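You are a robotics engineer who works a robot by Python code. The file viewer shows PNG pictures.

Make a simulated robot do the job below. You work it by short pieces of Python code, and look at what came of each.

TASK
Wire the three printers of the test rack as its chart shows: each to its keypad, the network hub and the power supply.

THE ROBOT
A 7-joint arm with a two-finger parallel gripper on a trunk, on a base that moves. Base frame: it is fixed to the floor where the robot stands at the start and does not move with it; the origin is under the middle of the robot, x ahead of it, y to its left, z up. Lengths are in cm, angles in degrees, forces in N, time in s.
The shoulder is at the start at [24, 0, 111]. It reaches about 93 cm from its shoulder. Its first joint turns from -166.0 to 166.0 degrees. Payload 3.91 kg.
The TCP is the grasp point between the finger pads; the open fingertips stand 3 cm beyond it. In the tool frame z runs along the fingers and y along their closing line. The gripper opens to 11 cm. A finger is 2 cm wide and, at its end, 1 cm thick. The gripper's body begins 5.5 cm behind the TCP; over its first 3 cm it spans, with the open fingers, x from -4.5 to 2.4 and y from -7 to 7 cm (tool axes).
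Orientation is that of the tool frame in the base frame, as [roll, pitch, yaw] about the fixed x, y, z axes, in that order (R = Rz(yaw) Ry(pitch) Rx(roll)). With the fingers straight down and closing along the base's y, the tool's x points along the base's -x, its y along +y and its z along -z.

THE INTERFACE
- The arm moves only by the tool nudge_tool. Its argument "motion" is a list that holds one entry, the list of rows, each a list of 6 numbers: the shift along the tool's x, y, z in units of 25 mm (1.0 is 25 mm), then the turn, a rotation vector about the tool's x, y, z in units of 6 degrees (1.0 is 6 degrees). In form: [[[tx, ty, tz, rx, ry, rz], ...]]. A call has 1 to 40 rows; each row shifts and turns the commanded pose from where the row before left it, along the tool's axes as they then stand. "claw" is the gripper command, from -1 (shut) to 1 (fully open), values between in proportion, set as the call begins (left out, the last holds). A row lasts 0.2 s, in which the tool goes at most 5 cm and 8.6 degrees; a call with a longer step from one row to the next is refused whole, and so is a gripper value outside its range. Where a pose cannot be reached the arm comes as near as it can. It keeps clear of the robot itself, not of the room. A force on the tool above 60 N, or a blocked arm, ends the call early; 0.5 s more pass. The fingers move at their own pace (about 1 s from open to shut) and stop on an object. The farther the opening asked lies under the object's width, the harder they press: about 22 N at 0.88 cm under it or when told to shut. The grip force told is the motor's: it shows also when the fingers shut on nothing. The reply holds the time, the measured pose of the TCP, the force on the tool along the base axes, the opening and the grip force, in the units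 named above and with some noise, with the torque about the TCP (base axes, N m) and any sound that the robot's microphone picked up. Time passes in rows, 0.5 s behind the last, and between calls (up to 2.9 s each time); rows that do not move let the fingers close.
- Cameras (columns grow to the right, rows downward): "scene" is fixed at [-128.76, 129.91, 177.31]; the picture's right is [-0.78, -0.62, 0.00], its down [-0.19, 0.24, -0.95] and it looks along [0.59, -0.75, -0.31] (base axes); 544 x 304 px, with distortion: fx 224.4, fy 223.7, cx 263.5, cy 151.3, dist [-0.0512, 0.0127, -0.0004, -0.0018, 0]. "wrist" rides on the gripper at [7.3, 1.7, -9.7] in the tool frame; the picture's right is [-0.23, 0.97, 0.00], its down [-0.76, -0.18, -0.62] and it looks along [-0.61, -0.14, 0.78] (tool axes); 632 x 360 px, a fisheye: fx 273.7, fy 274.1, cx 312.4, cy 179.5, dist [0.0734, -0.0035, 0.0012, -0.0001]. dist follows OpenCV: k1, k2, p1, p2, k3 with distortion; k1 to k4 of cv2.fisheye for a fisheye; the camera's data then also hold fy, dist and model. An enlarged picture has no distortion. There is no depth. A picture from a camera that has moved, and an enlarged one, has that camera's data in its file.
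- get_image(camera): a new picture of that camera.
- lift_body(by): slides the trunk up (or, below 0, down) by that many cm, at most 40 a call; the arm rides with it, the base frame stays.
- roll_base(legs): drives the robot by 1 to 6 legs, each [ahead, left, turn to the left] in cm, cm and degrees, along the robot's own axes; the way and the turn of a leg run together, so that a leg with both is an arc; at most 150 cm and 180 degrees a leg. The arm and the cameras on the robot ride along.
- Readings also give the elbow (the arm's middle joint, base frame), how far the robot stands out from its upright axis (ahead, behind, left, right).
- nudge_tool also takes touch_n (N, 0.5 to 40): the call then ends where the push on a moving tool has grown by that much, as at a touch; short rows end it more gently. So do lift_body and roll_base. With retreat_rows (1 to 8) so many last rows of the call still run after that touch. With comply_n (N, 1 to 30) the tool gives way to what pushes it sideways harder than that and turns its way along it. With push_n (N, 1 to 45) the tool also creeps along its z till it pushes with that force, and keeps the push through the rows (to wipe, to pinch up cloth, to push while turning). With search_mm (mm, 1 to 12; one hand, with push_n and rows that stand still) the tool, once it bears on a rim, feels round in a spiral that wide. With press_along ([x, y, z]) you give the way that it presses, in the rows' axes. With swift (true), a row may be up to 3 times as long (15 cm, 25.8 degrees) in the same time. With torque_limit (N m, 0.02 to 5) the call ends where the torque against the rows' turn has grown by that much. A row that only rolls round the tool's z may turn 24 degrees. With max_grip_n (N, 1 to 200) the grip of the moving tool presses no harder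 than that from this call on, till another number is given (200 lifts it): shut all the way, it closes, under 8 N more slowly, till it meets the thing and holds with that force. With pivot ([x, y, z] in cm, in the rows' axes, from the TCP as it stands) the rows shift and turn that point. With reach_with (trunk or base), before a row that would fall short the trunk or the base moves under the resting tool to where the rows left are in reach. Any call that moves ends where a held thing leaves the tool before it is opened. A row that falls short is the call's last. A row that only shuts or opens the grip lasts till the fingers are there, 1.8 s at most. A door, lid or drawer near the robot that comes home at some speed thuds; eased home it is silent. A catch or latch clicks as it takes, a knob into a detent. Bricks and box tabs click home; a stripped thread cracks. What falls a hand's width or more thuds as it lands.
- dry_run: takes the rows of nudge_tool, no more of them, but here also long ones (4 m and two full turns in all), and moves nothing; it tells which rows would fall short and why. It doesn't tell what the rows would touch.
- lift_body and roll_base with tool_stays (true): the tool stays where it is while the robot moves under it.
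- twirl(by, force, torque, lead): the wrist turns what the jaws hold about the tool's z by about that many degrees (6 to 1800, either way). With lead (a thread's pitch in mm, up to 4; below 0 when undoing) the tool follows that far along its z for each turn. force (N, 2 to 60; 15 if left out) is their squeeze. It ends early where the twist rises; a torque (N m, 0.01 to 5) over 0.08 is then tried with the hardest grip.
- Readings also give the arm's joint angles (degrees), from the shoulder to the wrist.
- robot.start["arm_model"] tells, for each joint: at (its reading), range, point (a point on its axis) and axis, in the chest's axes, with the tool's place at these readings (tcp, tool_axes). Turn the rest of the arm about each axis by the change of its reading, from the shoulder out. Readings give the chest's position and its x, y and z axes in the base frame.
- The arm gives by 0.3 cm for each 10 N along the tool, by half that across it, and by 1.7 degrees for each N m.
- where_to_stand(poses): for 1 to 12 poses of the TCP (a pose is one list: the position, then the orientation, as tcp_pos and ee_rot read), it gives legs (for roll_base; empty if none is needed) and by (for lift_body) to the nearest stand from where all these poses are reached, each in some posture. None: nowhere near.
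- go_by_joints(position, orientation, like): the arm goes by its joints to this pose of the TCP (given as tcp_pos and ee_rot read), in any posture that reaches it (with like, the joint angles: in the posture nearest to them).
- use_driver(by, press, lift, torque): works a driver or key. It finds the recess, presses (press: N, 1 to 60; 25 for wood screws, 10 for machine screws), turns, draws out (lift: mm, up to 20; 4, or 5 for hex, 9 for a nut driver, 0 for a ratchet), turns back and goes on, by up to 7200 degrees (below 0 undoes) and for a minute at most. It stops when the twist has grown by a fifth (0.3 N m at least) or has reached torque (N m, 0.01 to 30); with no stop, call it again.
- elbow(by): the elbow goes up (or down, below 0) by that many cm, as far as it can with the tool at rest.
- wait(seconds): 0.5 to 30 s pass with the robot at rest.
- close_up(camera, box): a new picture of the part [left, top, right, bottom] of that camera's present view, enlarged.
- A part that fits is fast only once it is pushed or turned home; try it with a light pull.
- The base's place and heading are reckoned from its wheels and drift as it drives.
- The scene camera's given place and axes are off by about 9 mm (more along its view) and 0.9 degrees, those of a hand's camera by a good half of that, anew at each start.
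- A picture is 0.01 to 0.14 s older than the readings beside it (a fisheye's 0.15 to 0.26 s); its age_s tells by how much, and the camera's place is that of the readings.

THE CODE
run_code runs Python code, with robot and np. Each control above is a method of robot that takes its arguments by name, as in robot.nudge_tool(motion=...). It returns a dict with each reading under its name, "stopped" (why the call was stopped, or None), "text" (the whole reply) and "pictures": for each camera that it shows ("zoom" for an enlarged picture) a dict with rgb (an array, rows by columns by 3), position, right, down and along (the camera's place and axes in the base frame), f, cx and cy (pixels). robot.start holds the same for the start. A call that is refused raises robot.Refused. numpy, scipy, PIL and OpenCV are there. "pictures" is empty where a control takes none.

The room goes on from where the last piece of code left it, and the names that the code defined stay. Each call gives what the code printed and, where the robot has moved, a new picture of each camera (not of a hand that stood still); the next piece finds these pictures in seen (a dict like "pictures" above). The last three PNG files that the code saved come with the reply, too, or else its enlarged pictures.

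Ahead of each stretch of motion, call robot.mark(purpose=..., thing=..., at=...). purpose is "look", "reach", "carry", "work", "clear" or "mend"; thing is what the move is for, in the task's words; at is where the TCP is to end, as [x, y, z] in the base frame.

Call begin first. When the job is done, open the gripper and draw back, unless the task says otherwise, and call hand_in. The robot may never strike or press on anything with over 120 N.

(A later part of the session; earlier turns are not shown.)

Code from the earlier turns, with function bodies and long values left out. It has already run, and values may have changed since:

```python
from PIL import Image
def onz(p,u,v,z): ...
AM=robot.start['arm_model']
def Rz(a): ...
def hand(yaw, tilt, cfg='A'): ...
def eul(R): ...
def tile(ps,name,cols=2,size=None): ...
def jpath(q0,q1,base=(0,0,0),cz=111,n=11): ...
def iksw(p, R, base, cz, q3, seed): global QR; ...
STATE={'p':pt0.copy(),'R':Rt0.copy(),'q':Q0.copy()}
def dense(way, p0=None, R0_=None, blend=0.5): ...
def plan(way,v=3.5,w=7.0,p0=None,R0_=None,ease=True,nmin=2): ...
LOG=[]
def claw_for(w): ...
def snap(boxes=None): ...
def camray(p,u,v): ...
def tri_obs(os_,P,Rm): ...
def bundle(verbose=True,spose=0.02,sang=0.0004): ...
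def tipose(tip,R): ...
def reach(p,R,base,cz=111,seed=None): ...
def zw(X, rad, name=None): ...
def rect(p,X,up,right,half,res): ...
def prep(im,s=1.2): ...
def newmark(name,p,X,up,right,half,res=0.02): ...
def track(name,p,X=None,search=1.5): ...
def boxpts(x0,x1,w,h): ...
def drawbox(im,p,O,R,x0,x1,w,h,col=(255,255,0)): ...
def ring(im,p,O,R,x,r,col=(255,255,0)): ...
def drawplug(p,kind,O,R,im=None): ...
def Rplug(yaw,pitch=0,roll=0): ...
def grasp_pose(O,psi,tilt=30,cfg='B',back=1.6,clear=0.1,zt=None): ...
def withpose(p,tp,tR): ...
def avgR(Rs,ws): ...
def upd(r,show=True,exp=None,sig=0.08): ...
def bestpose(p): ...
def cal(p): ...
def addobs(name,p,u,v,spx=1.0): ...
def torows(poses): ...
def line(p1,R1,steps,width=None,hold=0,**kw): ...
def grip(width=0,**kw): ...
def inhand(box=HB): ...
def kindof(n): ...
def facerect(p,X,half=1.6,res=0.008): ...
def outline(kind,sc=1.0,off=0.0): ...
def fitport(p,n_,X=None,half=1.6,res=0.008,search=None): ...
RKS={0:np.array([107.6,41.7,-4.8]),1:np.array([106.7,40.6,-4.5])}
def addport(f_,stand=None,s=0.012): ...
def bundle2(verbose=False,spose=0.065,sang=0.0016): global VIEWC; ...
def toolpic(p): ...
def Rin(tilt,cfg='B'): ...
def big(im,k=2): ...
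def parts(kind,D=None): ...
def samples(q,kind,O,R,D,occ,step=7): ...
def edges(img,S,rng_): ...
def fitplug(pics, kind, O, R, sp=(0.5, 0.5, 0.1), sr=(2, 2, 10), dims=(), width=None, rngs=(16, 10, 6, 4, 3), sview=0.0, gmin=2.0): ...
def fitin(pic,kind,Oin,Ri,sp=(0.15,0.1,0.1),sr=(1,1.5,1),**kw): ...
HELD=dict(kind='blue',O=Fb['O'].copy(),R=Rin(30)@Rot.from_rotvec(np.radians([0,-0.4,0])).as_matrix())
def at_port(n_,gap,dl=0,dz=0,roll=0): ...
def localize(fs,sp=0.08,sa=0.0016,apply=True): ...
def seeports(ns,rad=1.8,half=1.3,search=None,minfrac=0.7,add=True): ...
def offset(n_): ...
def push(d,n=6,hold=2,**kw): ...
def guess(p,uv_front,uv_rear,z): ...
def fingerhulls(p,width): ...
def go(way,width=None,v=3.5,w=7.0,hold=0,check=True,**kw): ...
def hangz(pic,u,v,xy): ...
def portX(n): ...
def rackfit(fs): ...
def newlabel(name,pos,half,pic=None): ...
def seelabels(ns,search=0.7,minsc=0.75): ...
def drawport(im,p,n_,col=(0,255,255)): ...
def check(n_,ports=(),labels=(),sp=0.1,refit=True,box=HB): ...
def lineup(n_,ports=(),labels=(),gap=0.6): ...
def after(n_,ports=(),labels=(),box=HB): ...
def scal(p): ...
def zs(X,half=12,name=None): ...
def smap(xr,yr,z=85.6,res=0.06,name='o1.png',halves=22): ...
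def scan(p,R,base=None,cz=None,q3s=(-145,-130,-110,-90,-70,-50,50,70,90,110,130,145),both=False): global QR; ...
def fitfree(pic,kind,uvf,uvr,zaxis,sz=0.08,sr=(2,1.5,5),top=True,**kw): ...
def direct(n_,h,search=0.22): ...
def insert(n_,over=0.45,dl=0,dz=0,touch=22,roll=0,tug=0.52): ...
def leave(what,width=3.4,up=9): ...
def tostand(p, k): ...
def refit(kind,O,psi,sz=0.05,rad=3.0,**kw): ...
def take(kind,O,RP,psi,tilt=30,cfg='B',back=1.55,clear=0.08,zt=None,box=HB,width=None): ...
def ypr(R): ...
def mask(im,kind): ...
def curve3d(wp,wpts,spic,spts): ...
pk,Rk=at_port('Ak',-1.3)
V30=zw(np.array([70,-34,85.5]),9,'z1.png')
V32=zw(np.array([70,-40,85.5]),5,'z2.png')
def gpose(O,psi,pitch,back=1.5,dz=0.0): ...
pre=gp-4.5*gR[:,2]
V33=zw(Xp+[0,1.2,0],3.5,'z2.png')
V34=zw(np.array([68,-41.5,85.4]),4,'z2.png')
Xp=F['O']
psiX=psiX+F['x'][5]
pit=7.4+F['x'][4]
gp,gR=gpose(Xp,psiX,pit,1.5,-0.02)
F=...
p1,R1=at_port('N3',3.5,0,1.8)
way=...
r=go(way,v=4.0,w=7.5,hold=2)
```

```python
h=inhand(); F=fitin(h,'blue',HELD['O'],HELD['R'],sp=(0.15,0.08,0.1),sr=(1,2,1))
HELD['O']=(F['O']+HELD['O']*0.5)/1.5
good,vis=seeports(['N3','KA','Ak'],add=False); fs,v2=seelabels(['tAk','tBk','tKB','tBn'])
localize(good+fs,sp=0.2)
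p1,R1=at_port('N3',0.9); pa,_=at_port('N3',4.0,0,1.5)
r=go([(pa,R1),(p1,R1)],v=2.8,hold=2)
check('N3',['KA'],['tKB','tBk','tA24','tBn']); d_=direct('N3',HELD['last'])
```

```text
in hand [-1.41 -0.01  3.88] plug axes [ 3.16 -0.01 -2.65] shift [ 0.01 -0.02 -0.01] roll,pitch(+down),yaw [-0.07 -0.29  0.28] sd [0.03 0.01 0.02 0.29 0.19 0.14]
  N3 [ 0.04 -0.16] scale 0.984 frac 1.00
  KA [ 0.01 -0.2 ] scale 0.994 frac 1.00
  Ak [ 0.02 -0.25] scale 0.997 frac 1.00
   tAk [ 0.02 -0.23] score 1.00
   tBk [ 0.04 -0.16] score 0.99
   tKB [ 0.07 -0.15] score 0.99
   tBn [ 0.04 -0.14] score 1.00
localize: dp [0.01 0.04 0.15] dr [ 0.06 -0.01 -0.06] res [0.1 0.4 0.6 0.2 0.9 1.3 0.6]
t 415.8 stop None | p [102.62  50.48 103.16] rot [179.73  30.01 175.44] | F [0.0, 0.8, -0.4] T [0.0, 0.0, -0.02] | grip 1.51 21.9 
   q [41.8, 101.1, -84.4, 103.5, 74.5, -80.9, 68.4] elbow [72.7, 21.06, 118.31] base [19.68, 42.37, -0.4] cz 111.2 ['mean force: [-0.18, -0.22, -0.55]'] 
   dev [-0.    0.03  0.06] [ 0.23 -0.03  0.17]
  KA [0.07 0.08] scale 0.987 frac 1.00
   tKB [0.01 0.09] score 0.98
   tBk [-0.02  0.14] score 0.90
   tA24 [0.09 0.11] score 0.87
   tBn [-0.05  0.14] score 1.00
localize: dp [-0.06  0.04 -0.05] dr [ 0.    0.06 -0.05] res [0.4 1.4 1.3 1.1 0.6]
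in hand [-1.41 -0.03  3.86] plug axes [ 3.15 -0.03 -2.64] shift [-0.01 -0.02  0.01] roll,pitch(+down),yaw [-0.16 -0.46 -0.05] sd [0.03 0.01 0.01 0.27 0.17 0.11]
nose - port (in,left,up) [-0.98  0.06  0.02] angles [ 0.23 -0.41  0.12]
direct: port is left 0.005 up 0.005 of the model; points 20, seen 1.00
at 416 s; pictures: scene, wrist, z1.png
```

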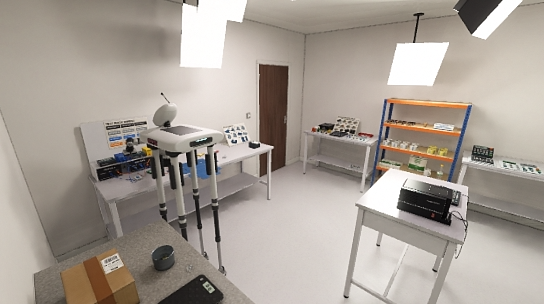

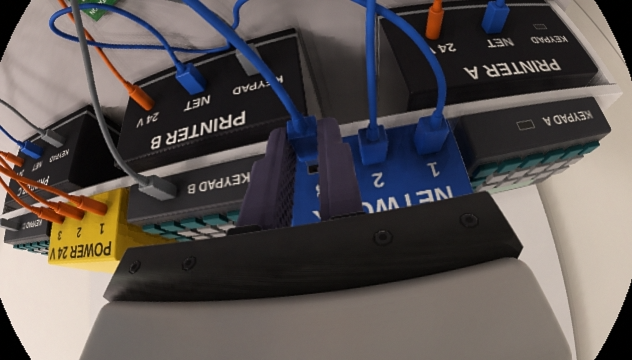

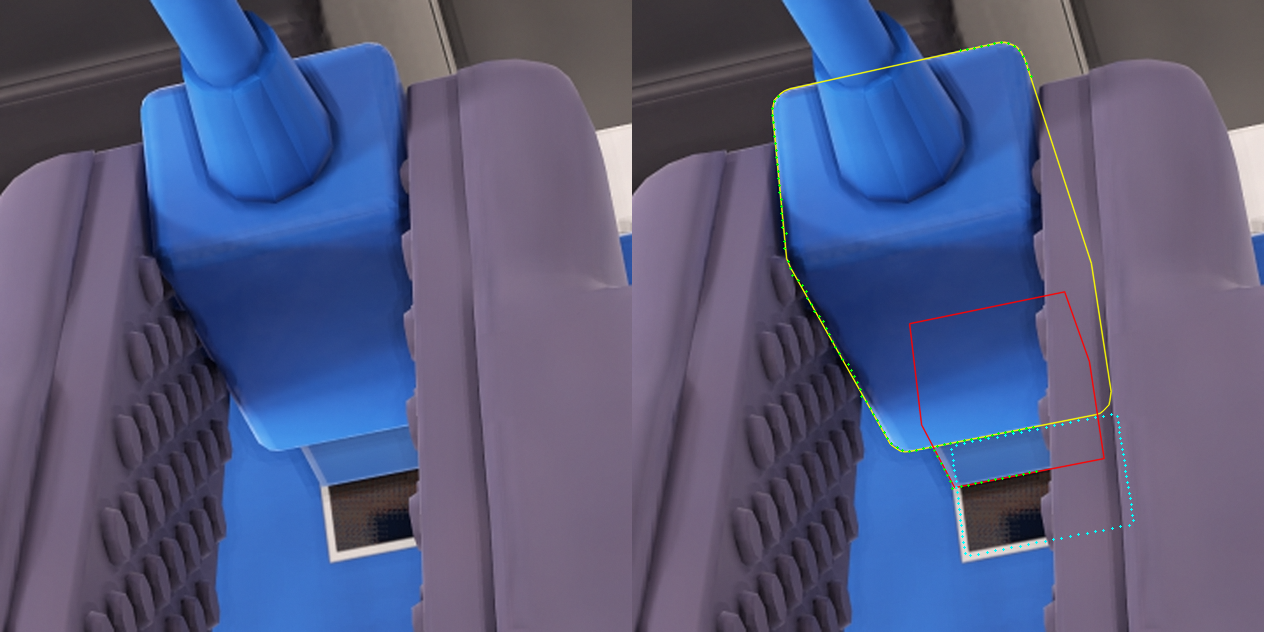

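```python
r=insert('N3',dl=d_[0],dz=d_[1],over=0.52,touch=24,tug=0.58); after('N3',['KA'],['tKB','tBn','tA24'])
```

```text
nose - port (in,left,up) [-0.98  0.06  0.02] angles [ 0.23 -0.41  0.12]
t 419.2 stop None | p [105.    50.25 103.23] rot [-179.78   28.96  175.58] | F [-12.0, 0.2, -2.3] T [-0.02, 0.32, -0.08] | grip 1.51 21.9 
   q [39.2, 100.4, -84.6, 97.3, 75.1, -81.1, 64.3] elbow [73.59, 22.35, 118.07] base [19.67, 42.37, -0.4] cz 111.13 ['mean force: [-12.13, 0.17, -1.07]', 'heard: snap'] 
   dev None None
nose - port (in,left,up) [ 1.42 -0.04  0.06] angles [-0.19  0.58  0.06]
t 420.1 stop None | p [104.9   50.21 103.11] rot [-180.     29.84  175.56] | F [2.8, -0.4, -0.4] T [0.04, -0.06, 0.05] | grip 1.51 21.9 
   q [39.7, 100.3, -84.5, 98.4, 74.1, -80.7, 65.1] elbow [73.35, 22.12, 118.06] base [19.69, 42.37, -0.4] cz 111.01 ['mean force: [2.96, -0.08, -0.71]'] 
   dev None None
  KA [ 0.07 -0.01] scale 0.993 frac 1.00
   tKB [ 0.08 -0.03] score 0.99
   tBn [ 0.02 -0.01] score 1.00
   tA24 [ 0.09 -0.01] score 0.85
localize: dp [-0.    0.1   0.04] dr [-0.11  0.1  -0.11] res [0.4 0.6 0.9 0.7]
in hand [-1.39 -0.02  3.93] plug axes [ 3.15 -0.02 -2.74] shift [ 0.02  0.   -0.07] roll,pitch(+down),yaw [-0.12  1.56  0.11] sd [0.04 0.01 0.02 0.35 0.33 0.16]
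body front - port [ 0.12  0.02 -0.03]
at 420 s; pictures: scene, wrist, z1.png
```

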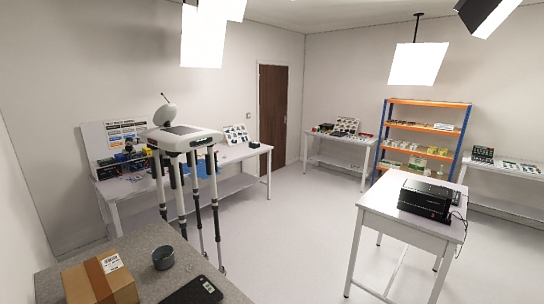

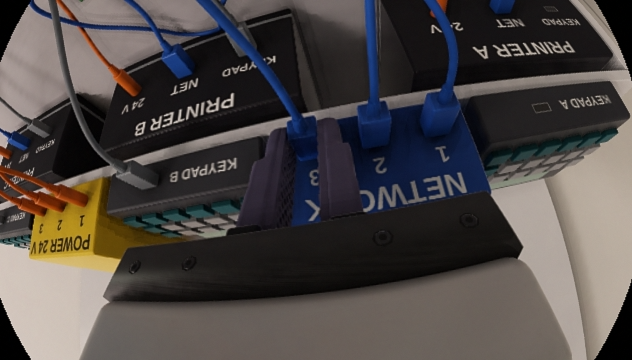

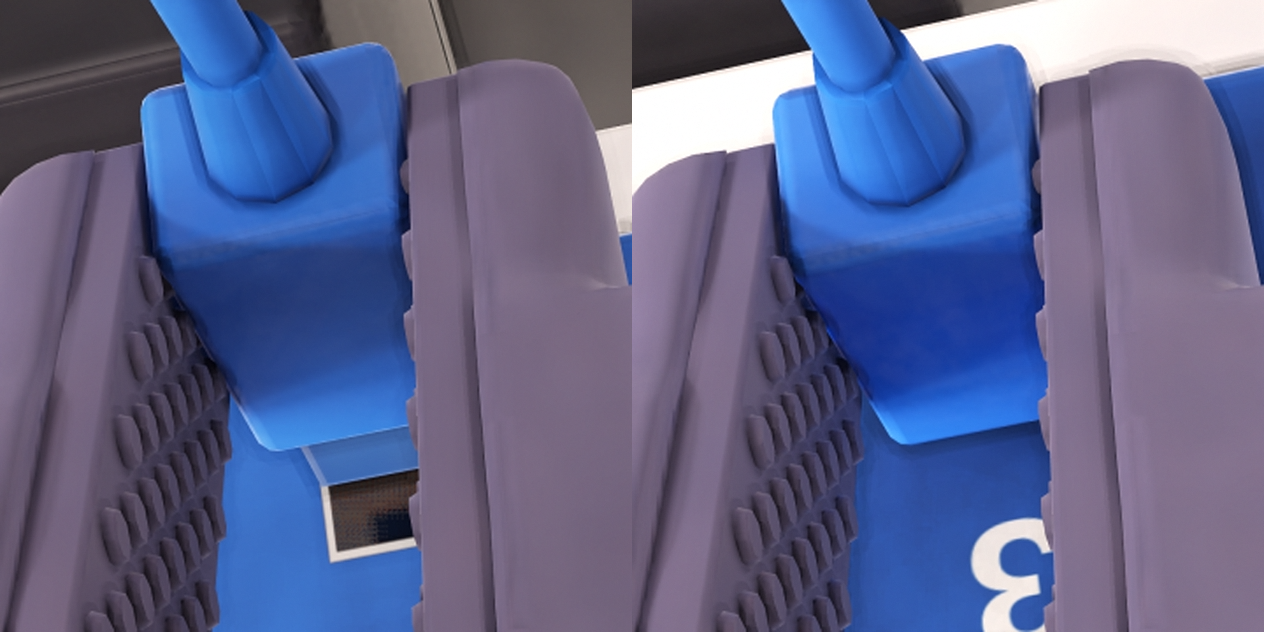

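```python
GA=np.array([68.17,-39.52,85.4]); GB=np.array([66.38,-40.91,85.4])
res=[]
for O in (GA,GB):
    F=fitplug([cal(V34),cal(V32)],'grey',O,Rplug(118),sp=(0.5,0.5,0.1),sr=(1,1,5),width=3.3,rngs=(16,10,6,4,3)); res.append(F)
    print(F['O'],118+F['x'][5],F['x'][:6],F['sd'][:6])
tile(res[0]['vis']+res[1]['vis'],'z1.png',2)
for nm,V,pts in [('A',V34,[(333,236),(247,290),(408,349)]),('B',V34,[(232,321),(145,365),(289,427),(371,385)])]:
    for uv in pts: print(nm,uv,onz(cal(V),*uv,85.85))
for uv in [(365,457),(420,495),(470,530),(520,560),(550,595),(555,612),(510,622),(450,608),(400,568),(355,510),(305,470)]: print(uv,onz(cal(V30),*uv,85.15))
```

```text
[ 68.21 -39.17  85.55] 121.47517763859196 [ 0.29 -0.2   0.15  0.88 -1.18  3.48] [0.05 0.04 0.04 0.52 0.23 0.35]
[ 66.39 -40.95  85.23] 115.20805194921056 [-0.04  0.01 -0.17 -0.52  0.21 -2.79] [0.05 0.05 0.04 0.5  0.24 0.33]
A (333, 236) [ 68.83 -39.06  85.85]
A (247, 290) [ 67.55 -39.78  85.85]
A (408, 349) [ 68.96 -42.09  85.85]
B (232, 321) [ 67.16 -40.4   85.85]
B (145, 365) [ 65.83 -40.96  85.85]
B (289, 427) [ 66.97 -43.45  85.85]
B (371, 385) [ 68.28 -42.81  85.85]
(365, 457) [ 70.34 -43.19  85.15]
(420, 495) [ 72.4  -45.8   85.15]
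(470, 530) [ 74.47 -48.47  85.15]
(520, 560) [ 76.7  -50.88  85.15]
(550, 595) [ 78.34 -54.34  85.15]
(555, 612) [ 78.76 -56.28  85.15]
(510, 622) [ 76.85 -58.07  85.15]
(450, 608) [ 74.11 -57.12  85.15]
(400, 568) [ 71.85 -53.23  85.15]
(355, 510) [ 70.01 -47.98  85.15]
(305, 470) [ 68.23 -45.01  85.15]
at 420 s; pictures: z1.png
```

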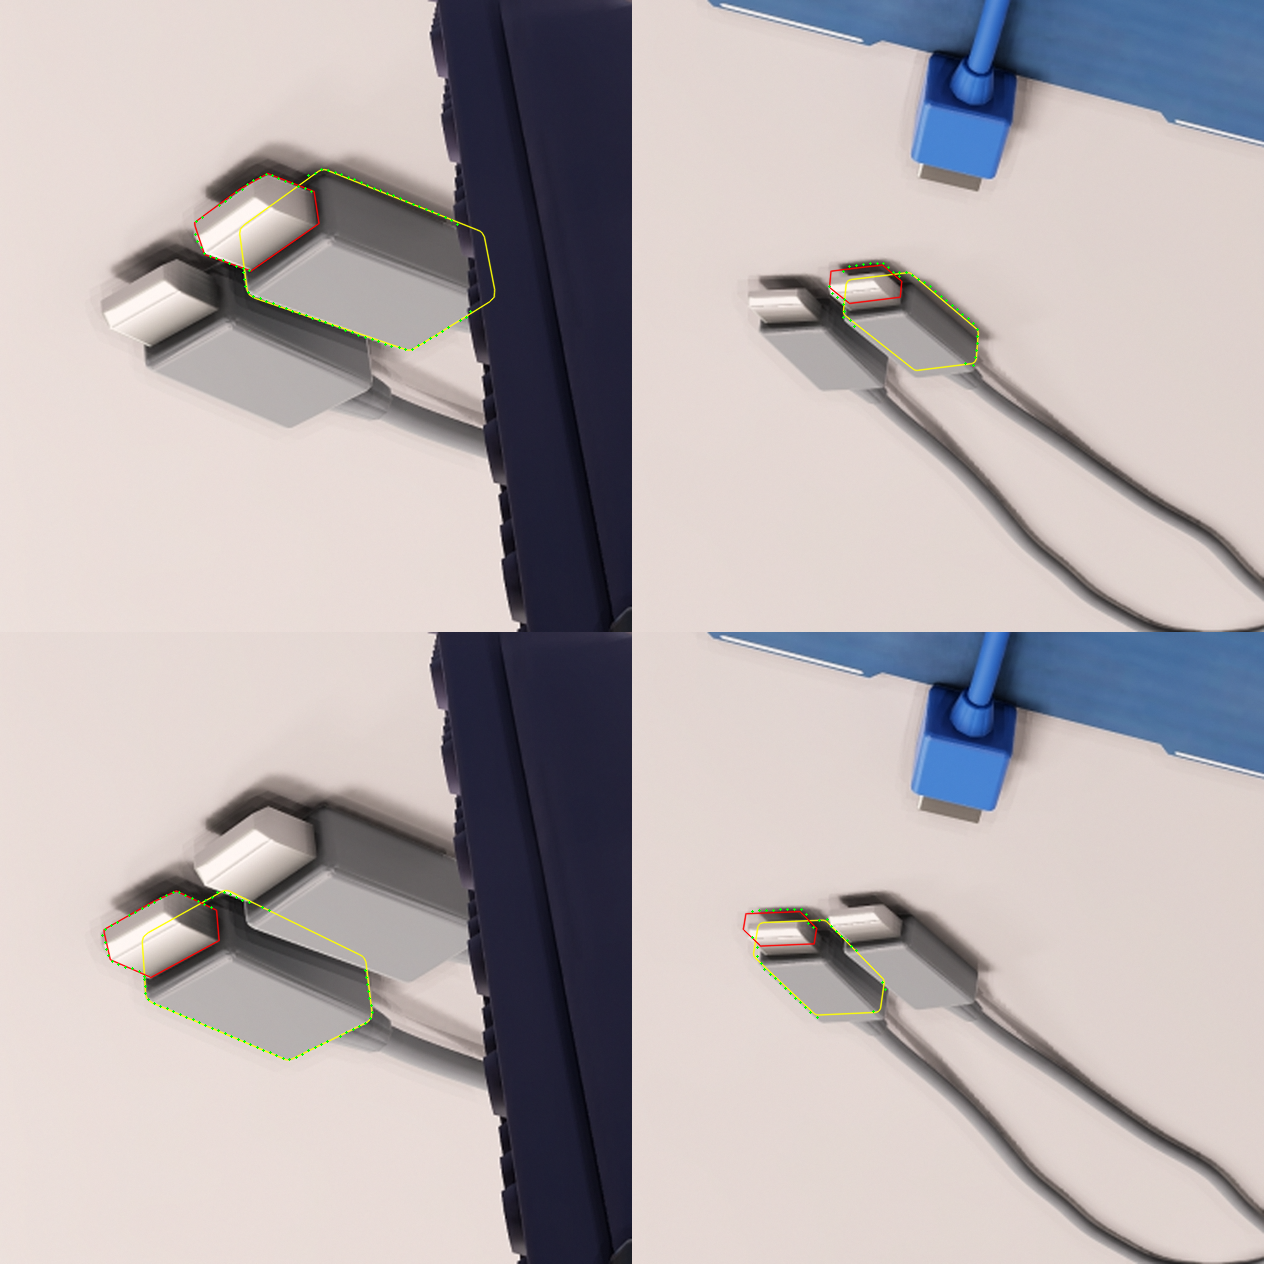

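```python
bs=[]
for l in LOG:
    b=tuple(np.round(l[7],0))
    if not bs or bs[-1]!=b: bs.append(b)
print(bs)
GA=np.array([68.2,-39.4,85.45]); psiG=121.5
gg,gRg=grasp_pose(GA,psiG,30,'B',1.5,0.05); gb_,_=grasp_pose(GA,psiG,30,'B',4.4,0.05); pre=gb_-4.5*gRg[:,2]
for b in [[13,4,-0.4],[13,-2,-0.4],[13,-8,-0.4],[13,-14,-0.4]]:
    print('== base',b)
    for nm,(p,R) in dict(grasp=(gg,gRg),pre=(pre,gRg),mid=(np.array([78,-35,108.]),hand(70,30,'B')),hang=(np.array([74,-38,133.]),hand(60,70,'B'))).items():
        print(nm); scan(p,R,base=np.array(b),q3s=(-130,-110,-90,-70))
```

```text
[(np.float64(-0.0), np.float64(0.0), np.float64(-0.0)), (np.float64(19.0), np.float64(-35.0), np.float64(-0.0)), (np.float64(13.0), np.float64(-5.0), np.float64(0.0)), (np.float64(13.0), np.float64(26.0), np.float64(-0.0)), (np.float64(20.0), np.float64(42.0), np.float64(-0.0))]
== base [13, 4, -0.4]
grasp
   [  76.  104. -130.   57.  139.  -95. -156.] elbow [ 48. -30. 118.]
   [  81.   96. -110.   57.  121. -103. -149.] elbow [ 46. -31. 113.]
   [  83.   85.  -90.   57.  102. -113. -145.] elbow [ 45. -31. 108.]
pre
   [  65.   98. -130.   27.  137. -109. -166.] elbow [ 54. -28. 114.]
   [  68.   94. -110.   27.  118. -113. -163.] elbow [ 54. -28. 112.]
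mid
   [  86.  120. -110.   70.  155.  -86.  -96.] elbow [ 43. -28. 128.]
   [ 88. 107. -90.  70. 136. -94. -85.] elbow [ 41. -31. 121.]
   [  86.   93.  -70.   70.  117. -105.  -77.] elbow [ 43. -32. 114.]
hang
   [  83.  121. -110.   35.  198. -113.  -82.] elbow [ 44. -27. 129.]
   [  84.  115.  -90.   35.  181. -112.  -75.] elbow [ 44. -28. 126.]
   [  83.  109.  -70.   35.  163. -113.  -68.] elbow [ 44. -29. 124.]
== base [13, -2, -0.4]
grasp
   [  79.  110. -130.   74.  142.  -86. -149.] elbow [ 46. -36. 121.]
   [  86.   99. -110.   74.  124.  -96. -140.] elbow [ 43. -38. 115.]
   [  89.   84.  -90.   74.  106. -110. -133.] elbow [ 41. -38. 107.]
pre
   [  73.  108. -130.   56.  143.  -97. -154.] elbow [ 50. -35. 120.]
   [  78.   99. -110.   56.  125. -104. -147.] elbow [ 47. -37. 116.]
   [  80.   89.  -90.   56.  107. -114. -142.] elbow [ 46. -37. 110.]
mid
   [ 92. 110. -90.  83. 139. -86. -79.] elbow [ 39. -36. 123.]
   [  88.   92.  -70.   83.  119. -100.  -67.] elbow [ 41. -38. 113.]
hang
   [ 96. 121. -90.  60. 188. -98. -77.] elbow [ 37. -33. 129.]
   [ 94. 109. -70.  60. 169. -98. -65.] elbow [ 38. -36. 124.]
== base [13, -8, -0.4]
grasp
   [  80.  115. -130.   87.  145.  -79. -143.] elbow [ 46. -41. 124.]
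   [  88.  101. -110.   87.  126.  -90. -131.] elbow [ 41. -44. 117.]
   [  91.   83.  -90.   87.  108. -107. -123.] elbow [ 40. -44. 107.]
pre
   [  76.  114. -130.   73.  146.  -89. -147.] elbow [ 48. -40. 124.]
   [  83.  103. -110.   73.  129.  -97. -138.] elbow [ 45. -43. 118.]
   [  85.   89.  -90.   73.  111. -110. -130.] elbow [ 43. -44. 110.]
mid
   [ 93. 113. -90.  94. 142. -79. -73.] elbow [ 38. -41. 125.]
   [ 89.  92. -70.  94. 120. -95. -59.] elbow [ 41. -44. 113.]
hang
   [100. 111. -70.  76. 173. -87. -64.] elbow [ 34. -42. 125.]
== base [13, -14, -0.4]
grasp
   [  79.  119. -130.   97.  147.  -72. -138.] elbow [ 46. -46. 127.]
   [  88.  103. -110.   97.  128.  -85. -124.] elbow [ 41. -49. 118.]
   [  92.   82.  -90.   97.  109. -104. -114.] elbow [ 39. -50. 106.]
pre
   [  76.  119. -130.   85.  150.  -81. -142.] elbow [ 47. -45. 127.]
   [  84.  106. -110.   85.  132.  -91. -130.] elbow [ 44. -49. 120.]
   [  87.   88.  -90.   85.  114. -106. -120.] elbow [ 42. -50. 110.]
mid
   [ 94. 118. -90. 103. 145. -71. -69.] elbow [ 38. -46. 128.]
   [ 89.  92. -70. 103. 121. -91. -51.] elbow [ 41. -50. 114.]
hang
   [105. 114. -70.  88. 178. -78. -64.] elbow [ 32. -46. 127.]
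at 420 s; pictures: none, as the robot has not moved
```

```python
w0=leave('blue plug in NETWORK 3',2.9,13)
r=go([w0],v=3.5)
robot.mark(purpose='reach',thing='grey keypad cable plug for printer A',at=[float(x) for x in gg])
r=robot.roll_base(legs=[[-6.7,-8,0],[0,-44,0]]); upd(r)
STAND=5; RKS[STAND]=RKS[4].copy()
smap((55,112),(20,92),z=85.6,res=0.07,name='o1.png')
```

```text
t 420.7 stop None | p [104.85  50.33 103.2 ] rot [-179.93   29.62  175.59] | F [-0.6, 1.3, 0.5] T [0.0, 0.01, -0.01] | grip 2.89 0.1 
   q [39.7, 100.4, -84.3, 98.4, 74.5, -81.0, 65.0] elbow [73.1, 21.88, 117.89] base [19.67, 42.37, -0.4] cz 111.01 ['mean force: [1.26, 0.04, -0.23]'] 
   dev [-0.17  0.04  0.14] [0.06 0.12 0.11]
t 422.6 stop None | p [ 98.39  50.79 114.48] rot [-179.99   29.57  175.6 ] | F [-0.5, 0.0, 0.0] T [-0.02, 0.01, 0.03] | grip 2.89 0.0 
   q [43.7, 109.7, -72.7, 103.7, 86.1, -89.9, 66.8] elbow [70.82, 21.06, 124.08] base [19.68, 42.37, -0.4] cz 110.88 [] 
   dev [-0.04 -0.09 -0.01] [0.05 0.05 0.04]
t 427.3 stop None | p [ 91.29  -1.68 114.54] rot [-179.96   29.49  175.39] | F [0.3, -0.2, -0.6] T [-0.01, -0.01, 0.03] | grip 2.89 0.1 
   q [43.7, 109.7, -72.7, 103.7, 86.2, -89.9, 66.8] elbow [63.28, -31.06, 123.73] base [12.63, -9.75, -0.2] cz 110.9 [] 
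   dev None None
at 427 s; pictures: scene, wrist, o1.png
```

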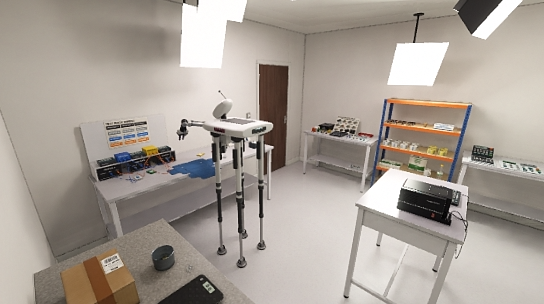

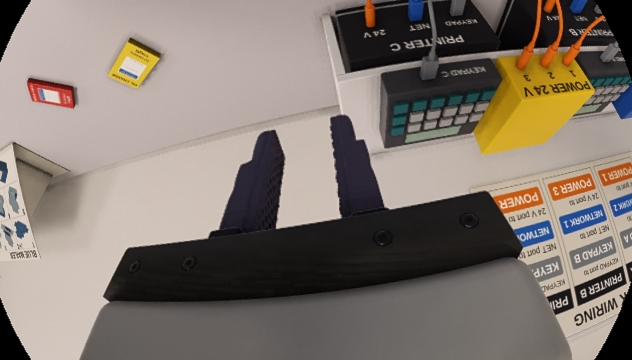

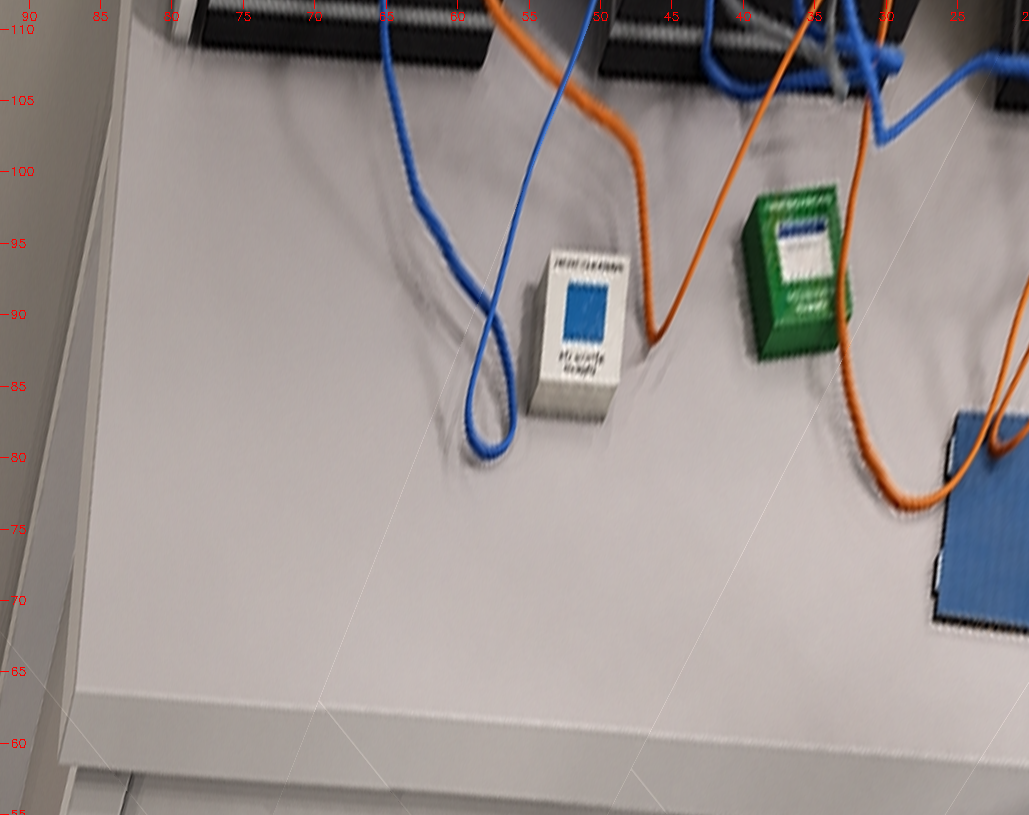

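```python
zs(np.array([106,40,96.]),42,'z1.png')
z=zs(np.array([106,22,96.]),20,'z2.png')
fs,v2=seelabels(['tC24','tCn','tCk'],search=1.5)
zs(np.array([70,-44,85.5]),14,'o1.png')
```

```text
tC24 [ 0.05 -0.3 ] score 0.99
   tCn [-0.01 -0.3 ] score 0.99
   tCk [-0.07 -0.3 ] score 0.98
at 427 s; pictures: z1.png, z2.png, o1.png
```

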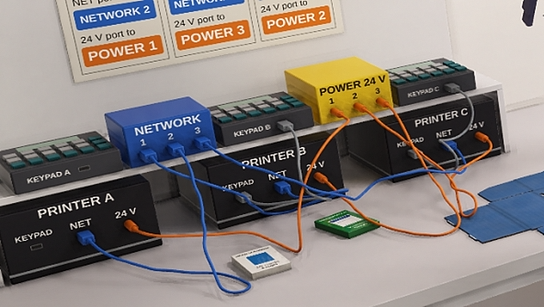

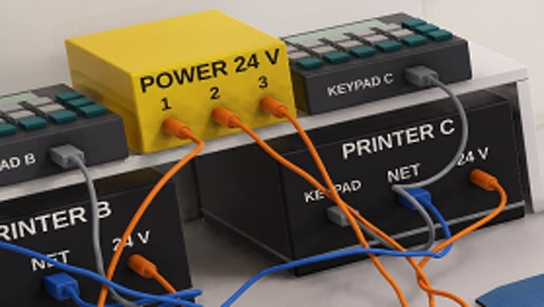

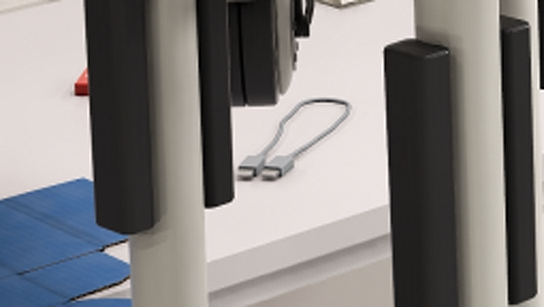

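```python
pre=gb_-6*gRg[:,2]
way=[([84,-22,114],hand(35,30,'B')),(pre-9*gRg[:,2]+[0,3,3],hand(105,30,'B')),(pre,gRg)]
r=go(way,width=2.3,v=4.0,w=7.5,hold=2)
V36=zw(GA+Rz(psiG)@[-2.5,1.1,0],4.5,'z2.png')
```

```text
t 432.0 stop None | p [ 73.03 -46.9   93.25] rot [179.88  30.23 -58.43] | F [0.5, -0.6, -0.4] T [-0.02, 0.0, -0.02] | grip 2.3 0.1 
   q [84.0, 80.2, -80.3, 74.6, 102.0, -116.2, -125.9] elbow [44.16, -45.32, 107.6] base [12.63, -9.71, -0.2] cz 113.14 ['mean force: [-0.03, -0.02, -0.24]'] 
   dev [ 0.22  0.11 -0.08] [0.14 0.21 0.13]
at 432 s; pictures: scene, wrist, z2.png
```

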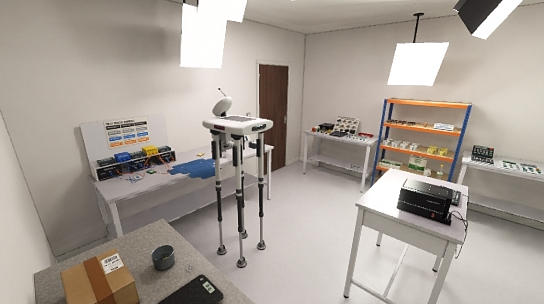

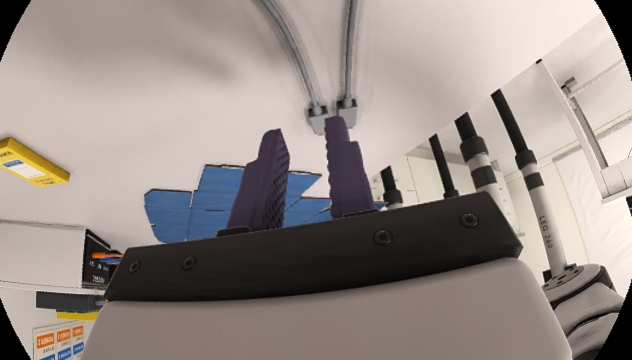

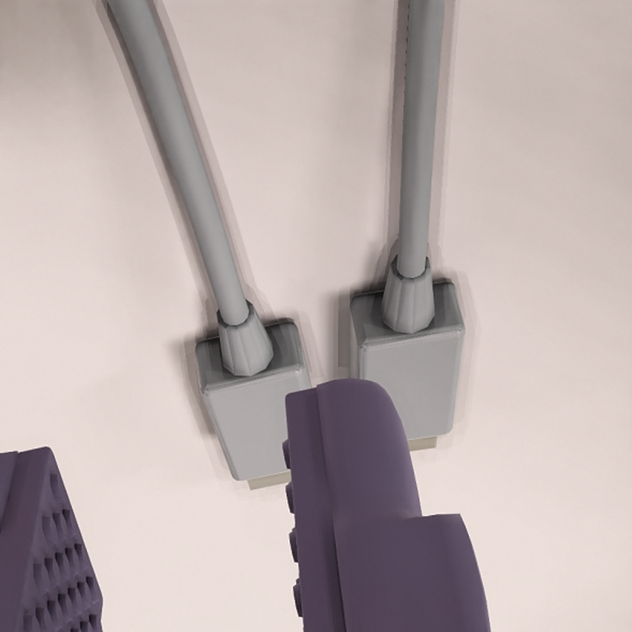

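```python
GB,psiB,FB=fitfree(V36,'grey',(412,434),(412,336),85.42)
GA,psiG,FA=fitfree(V36,'grey',(277,471),(254,378),85.42)
tile([FA['vis'][0],FB['vis'][0]],'z1.png')
RA=Rz(psiG)
print('B in A',RA.T@(GB-GA),psiB-psiG)
for nm,P in [('B front right',GB+Rz(psiB)@[0,-0.79,0]),('B rear right',GB+Rz(psiB)@[-2.79,-0.79,0])]: print(nm,RA.T@(P-GA))
for uv in [(234,315),(215,245),(190,170),(160,80),(412,270),(414,200),(417,120),(420,40)]: print(uv,RA.T@(onz(cal(V36),*uv,85.35)-GA))
print(AM['range'] if isinstance(AM,dict) and 'range' in AM else [j['range'] for j in AM['joints']] if isinstance(AM,dict) else AM)
```

```text
len 2.62 O [ 66.13 -40.49  85.37] psi 115.0 roll,pitch(+down) [ 1.3  -0.73] sd [0.09 0.02 0.06 1.16 0.67 0.37]
len 2.70 O [ 67.88 -39.28  85.42] psi 121.1 roll,pitch(+down) [-0.24  0.46] sd [0.1  0.01 0.06 1.03 0.56 0.33]
B in A [-0.14  2.12 -0.05] -6.145186404262674
B front right [-0.22  1.34 -0.05]
B rear right [-2.99  1.64 -0.05]
(234, 315) [-3.65 -0.04 -0.07]
(215, 245) [-5.19 -0.02 -0.07]
(190, 170) [-6.65 -0.06 -0.07]
(160, 80) [-8.15 -0.1  -0.07]
(412, 270) [-3.77  2.56 -0.07]
(414, 200) [-5.19  2.67 -0.07]
(417, 120) [-6.59  2.8  -0.07]
(420, 40) [-7.82  2.91 -0.07]
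[[-164.0, 164.0], [-66.0, 124.0], [-147.0, 147.0], [2.0, 147.0], [-164.0, 164.0], [-115.0, 115.0], [-172.0, 172.0]]
at 432 s; pictures: z1.png
```

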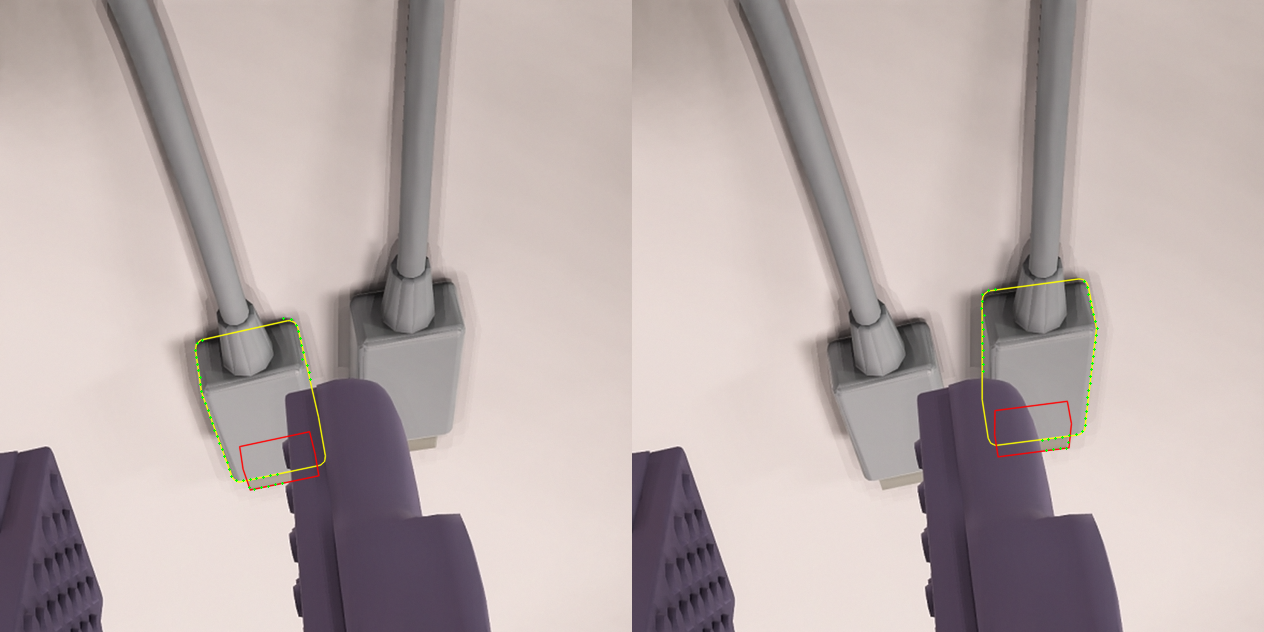

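```python
off=Rz(psiG)@[0,-0.2,0]
gp,gR=grasp_pose(GA,psiG,30,'B',1.5,0.06); g0,_=grasp_pose(GA,psiG,30,'B',4.5,0.06)
robot.mark(purpose='reach',thing='grey keypad cable plug for printer A',at=[float(x) for x in gp+off])
P=[(STATE['p'],STATE['R'])]
for t in np.cumsum([4,7,8,8,8,7,5,3,2])/52: P.append((STATE['p']+(g0+off-STATE['p'])*t,avgR([STATE['R'],gR],[1-t+1e-9,t])))
for t in np.cumsum([2,3,3,3,3,3,3,2,1])/23: P.append((g0+off+(gp-g0)*t,gR))
rows=torows(P)+[[0.]*6]
d=robot.dry_run(motion=[rows]); print(d['text'])
if 'every row is in reach' in d['text']:
    r=robot.nudge_tool(motion=[rows],touch_n=4); upd(r,exp=P[-1],sig=0.08)
    V37=zw(GA+Rz(psiG)@[-2,0.8,0],4,'z2.png')
```

```text
every row is in reach
t 436.7 stop None | p [ 69.54 -41.79  88.11] rot [179.92  29.7  -59.  ] | F [0.5, -1.4, -0.4] T [0.01, 0.0, 0.01] | grip 2.3 0.1 
   q [92.0, 83.5, -94.4, 90.6, 108.6, -101.6, -120.8] elbow [38.74, -45.87, 109.42] base [12.63, -9.71, -0.2] cz 113.42 [] 
   dev [-0.09 -0.07 -0.02] [-0.29 -0.1  -0.11]
at 437 s; pictures: scene, wrist, z2.png
```

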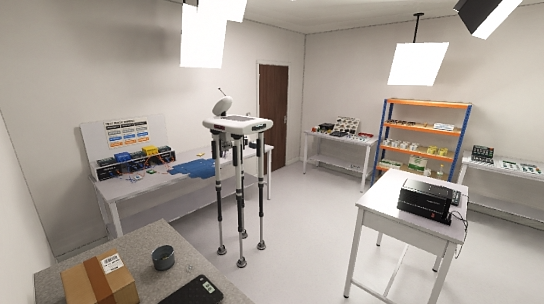

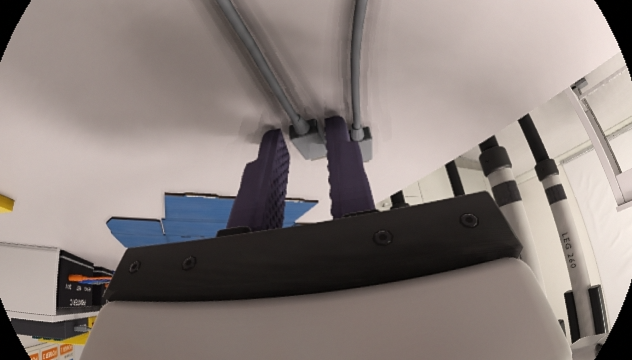

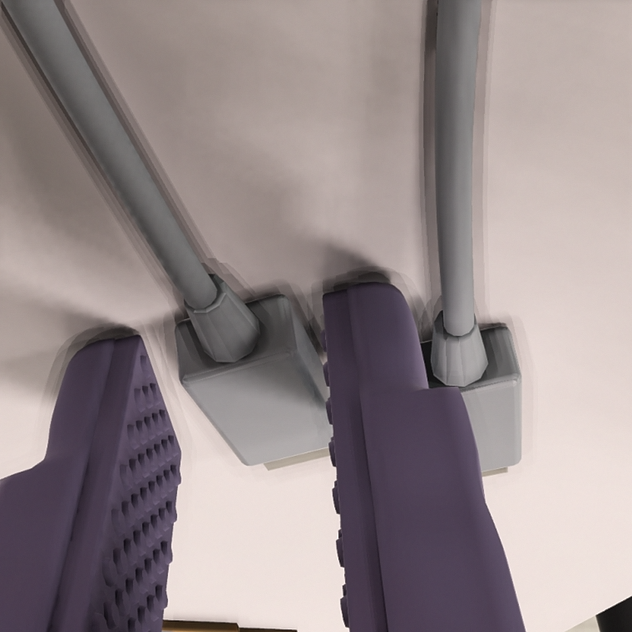

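```python
O2,ps2,F2_=fitfree(V37,'grey',(305,452),(238,366),85.42)
print(Rz(psiG).T@(O2-GA),ps2-psiG)
print('front ahead of tip',Rz(psiG).T@(O2-(STATE['p']+3*STATE['R'][:,2])))
```

```text
len 2.73 O [ 67.6  -39.07  85.4 ] psi 126.6 roll,pitch(+down) [0.47 0.07] sd [0.05 0.02 0.03 0.79 0.4  0.33]
[ 0.32  0.13 -0.02] 5.412252797552625
front ahead of tip [ 1.85  0.25 -0.11]
at 437 s; pictures: z1.png
```

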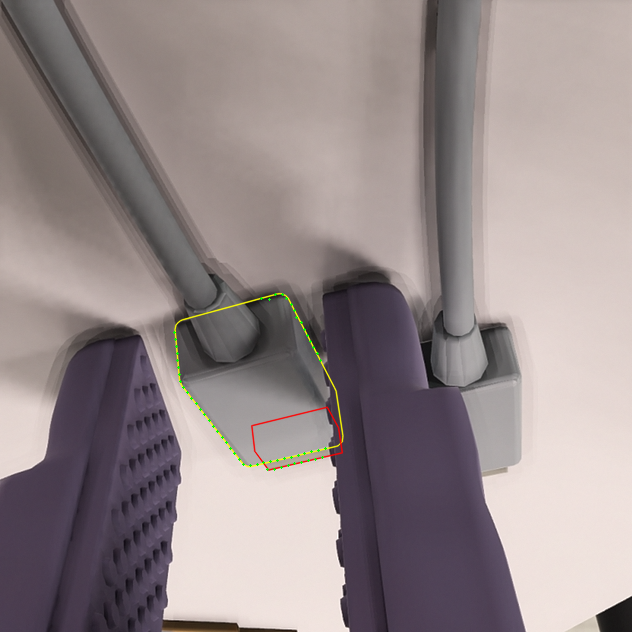

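```python
r=push(Rz(psiG)@[0.33,0.03,0],2,hold=0)
r=grip(0)
Oi=STATE['R'].T@(O2-STATE['p']); Oi[1]=0
h=inhand(); F=fitin(h,'grey',Oi,Rin(30),sp=(0.2,0.1,0.12),sr=(1,2,1))
HELD.update(kind='grey',O=F['O'],R=Rin(30),pic=h,tilt=30,cfg='B'); Image.fromarray(F['vis'][0]).save('z1.png')
```

```text
t 437.4 stop None | p [ 69.33 -41.43  88.11] rot [179.93  29.73 -58.91] | F [-0.7, -0.8, 0.2] T [-0.01, 0.04, -0.01] | grip 2.3 0.0 
   q [92.4, 83.4, -94.4, 91.5, 108.6, -101.5, -120.2] elbow [38.73, -45.76, 108.91] base [12.63, -9.72, -0.2] cz 113.42 [] 
   dev None None
t 438.2 stop None | p [ 69.32 -41.44  88.12] rot [-179.81   29.8   -58.79] | F [-0.3, 0.6, 0.7] T [-0.01, 0.04, 0.0] | grip 1.49 21.8 
   q [92.5, 83.3, -94.3, 91.5, 108.6, -101.5, -120.4] elbow [38.49, -46.31, 109.04] base [12.63, -9.71, -0.2] cz 113.42 ['mean force: [0.15, -0.2, 0.3]'] 
   dev [-0.01 -0.01  0.01] [ 0.17 -0.15  0.  ]
in hand [-1.18 -0.    3.72] plug axes [ 2.88 -0.   -2.63] shift [-0.04 -0.    0.07] roll,pitch(+down),yaw [-0.3   1.44 -0.88] sd [0.04 0.01 0.02 0.43 0.23 0.13]
at 438 s; pictures: scene, wrist, z1.png
```

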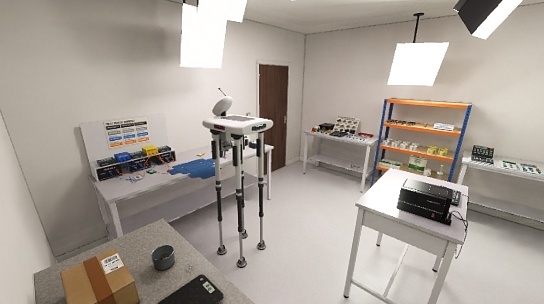

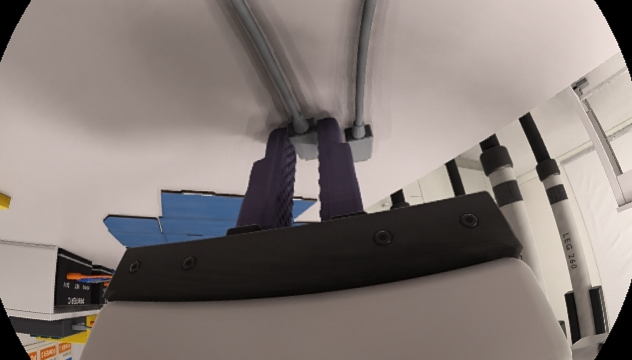

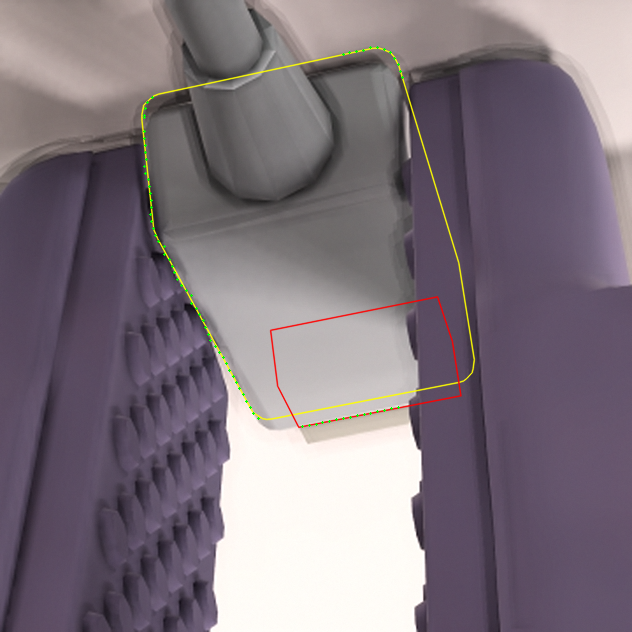

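```python
HELD['O']=np.array([-1.43,0,3.98])
Q3=(-110,-90,-70,-50)
print('hang now')
for p,R in [([72,-42,125.],hand(75,45,'B')),([76,-15,135.],hand(15,60,'B')),([78,10,135.],hand(0,65,'B')),([76,10,135.],hand(0,75,'B'))]:
    print(p); scan(np.array(p),R,q3s=Q3)
for b in [[12.6,48,-0.2],[12.6,56,-0.2]]:
    print('== base',b)
    print('Ak'); scan(pk,Rk,base=np.array(b),q3s=Q3)
    for ps_,O in [(150,[74,78,85.45]),(175,[71,73,85.45]),(200,[73,64,85.45])]:
        print(ps_); scan(*grasp_pose(O,ps_,30,'B',1.5,0.05),base=np.array(b),q3s=Q3)
```

```text
hang now
[72, -42, 125.0]
   [  97.  122.  -90.   74.  167. -100.  -88.] elbow [ 36. -41. 132.]
   [  94.  106.  -70.   74.  149. -106.  -73.] elbow [ 37. -44. 125.]
[76, -15, 135.0]
[78, 10, 135.0]
   [  28.  113.  -50.  119.   62. -113.   79.] elbow [ 66. -23. 130.]
[76, 10, 135.0]
   [  28.  111.  -50.  127.   52. -115.   80.] elbow [ 67. -23. 129.]
== base [12.6, 48, -0.2]
Ak
   [   4.   98. -110.   60.   79.  -63.   67.] elbow [ 73.  49. 117.]
   [  6.  87. -90.  60.  61. -74.  63.] elbow [ 73.  48. 111.]
   [  4.  76. -70.  60.  43. -82.  56.] elbow [ 72.  49. 106.]
   [ -2.  67. -50.  60.  25. -88.  47.] elbow [ 71.  52. 101.]
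150
   [  18.   99. -110.   93.  131.  -67.  -90.] elbow [ 72.  40. 118.]
   [ 21.  78. -90.  93. 108. -85. -80.] elbow [ 71.  38. 106.]
   [  18.   59.  -70.   93.   89. -104.  -77.] elbow [68. 41. 96.]
175
   [  18.   99. -110.   95.  128.  -77. -109.] elbow [ 72.  40. 118.]
   [ 21.  78. -90.  95. 108. -97. -99.] elbow [ 71.  38. 106.]
200
   [  22.   99. -110.   96.  121.  -89. -133.] elbow [ 71.  38. 118.]
   [  26.   78.  -90.   96.  102. -110. -125.] elbow [ 70.  36. 106.]
== base [12.6, 56, -0.2]
Ak
   [  15.  100. -110.   70.   79.  -60.   66.] elbow [ 72.  50. 119.]
   [ 17.  87. -90.  70.  61. -73.  61.] elbow [ 72.  49. 111.]
   [ 15.  73. -70.  70.  43. -84.  53.] elbow [ 71.  50. 104.]
   [  8.  63. -50.  70.  26. -91.  43.] elbow [70. 54. 99.]
150
   [  29.  100. -110.  100.  129.  -68.  -94.] elbow [ 69.  41. 119.]
   [ 33.  77. -90. 100. 107. -89. -83.] elbow [ 68.  40. 105.]
   [  29.   56.  -70.  100.   89. -110.  -80.] elbow [65. 44. 94.]
175
   [  29.  100. -110.  102.  126.  -79. -114.] elbow [ 69.  41. 119.]
   [  33.   76.  -90.  102.  106. -101. -103.] elbow [ 68.  40. 105.]
200
   [  33.  100. -110.  102.  118.  -90. -138.] elbow [ 68.  39. 119.]
   [  37.   76.  -90.  102.   99. -114. -131.] elbow [ 67.  38. 105.]
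at 438 s; pictures: none, as the robot has not moved
```

```python
Q3=(-110,-90,-70,-50)
for p,R in [([80,-25,132.],hand(35,45,'B')),([84,0,133.],hand(0,45,'B')),([84,0,133.],hand(0,60,'B')),([88,10,133.],hand(0,50,'B')),([88,10,133.],hand(0,65,'B')),([84,-10,133.],hand(0,60,'B'))]:
    print(p,eul(R)); scan(np.array(p),R,q3s=Q3)
def dry(way,v=3.5,w=7.0):
    rows,poses=plan(way,v,w); chk=rows if len(rows)<=40 else torows(poses[::2]+[poses[-1]])
    print(len(rows),robot.dry_run(motion=[chk])['text'])
way=[(STATE['p']+[1,-1.5,14],hand(115,32,'B')),([74,-41,128],hand(65,45,'B')),([80,-25,134],hand(25,52,'B')),([85,0,134],hand(0,55,'B'))]
dry(way)
```

```text
[80, -25, 132.0] [ 180.   45. -145.]
   [ 87. 105. -50. 101. 122. -79.  -6.] elbow [ 41. -44. 125.]
[84, 0, 133.0] [180.  45. 180.]
   [  44.  113.  -50.  107.   82. -103.   65.] elbow [ 62. -30. 129.]
[84, 0, 133.0] [180.  60. 180.]
   [ 47. 110. -50. 118.  68. -98.  69.] elbow [ 61. -32. 128.]
[88, 10, 133.0] [180.  50. 180.]
   [  19.  104.  -50.   99.   57. -113.   62.] elbow [ 70. -19. 124.]
[88, 10, 133.0] [180.  65. 180.]
   [  20.   97.  -50.  109.   40. -111.   61.] elbow [ 71. -19. 120.]
[84, -10, 133.0] [180.  60. 180.]
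   [ 71. 114. -50. 120.  80. -78.  62.] elbow [ 50. -39. 130.]
28 every row is in reach
at 438 s; pictures: scene, wrist
```

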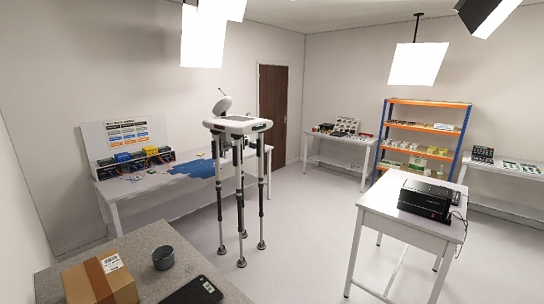

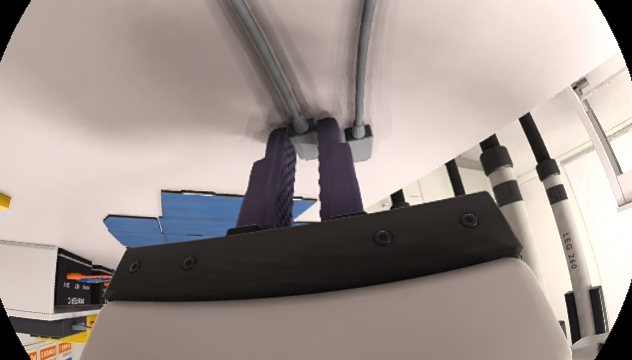

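```python
robot.mark(purpose='carry',thing='grey keypad cable to printer A KEYPAD port',at=[float(x) for x in at_port('Ak',0.6)[0]])
way=[(STATE['p']+[1,-1.5,14],hand(115,32,'B')),([74,-41,130],hand(65,45,'B')),([80,-25,135],hand(25,52,'B')),([84,-3,135],hand(0,55,'B'))]
r=go(way,v=3.5,w=7,hold=2)
sp=zs(np.array([78,-3,112.]),32,'z1.png')
h=inhand(); Image.fromarray(h['rgb']).save('z2.png')
```

```text
t 444.1 stop None | p [ 84.08  -3.   135.02] rot [179.7   54.98 179.86] | F [-0.7, -0.1, -0.1] T [0.02, -0.01, 0.01] | grip 1.49 21.8 
   q [52.8, 115.3, -48.1, 111.9, 79.3, -94.1, 64.0] elbow [57.95, -33.83, 130.12] base [12.63, -9.72, -0.2] cz 112.51 ['mean force: [0.26, 0.18, 0.03]'] 
   dev [0.1  0.   0.03] [0.17 0.02 0.11]
at 444 s; pictures: scene, wrist, z1.png, z2.png
```

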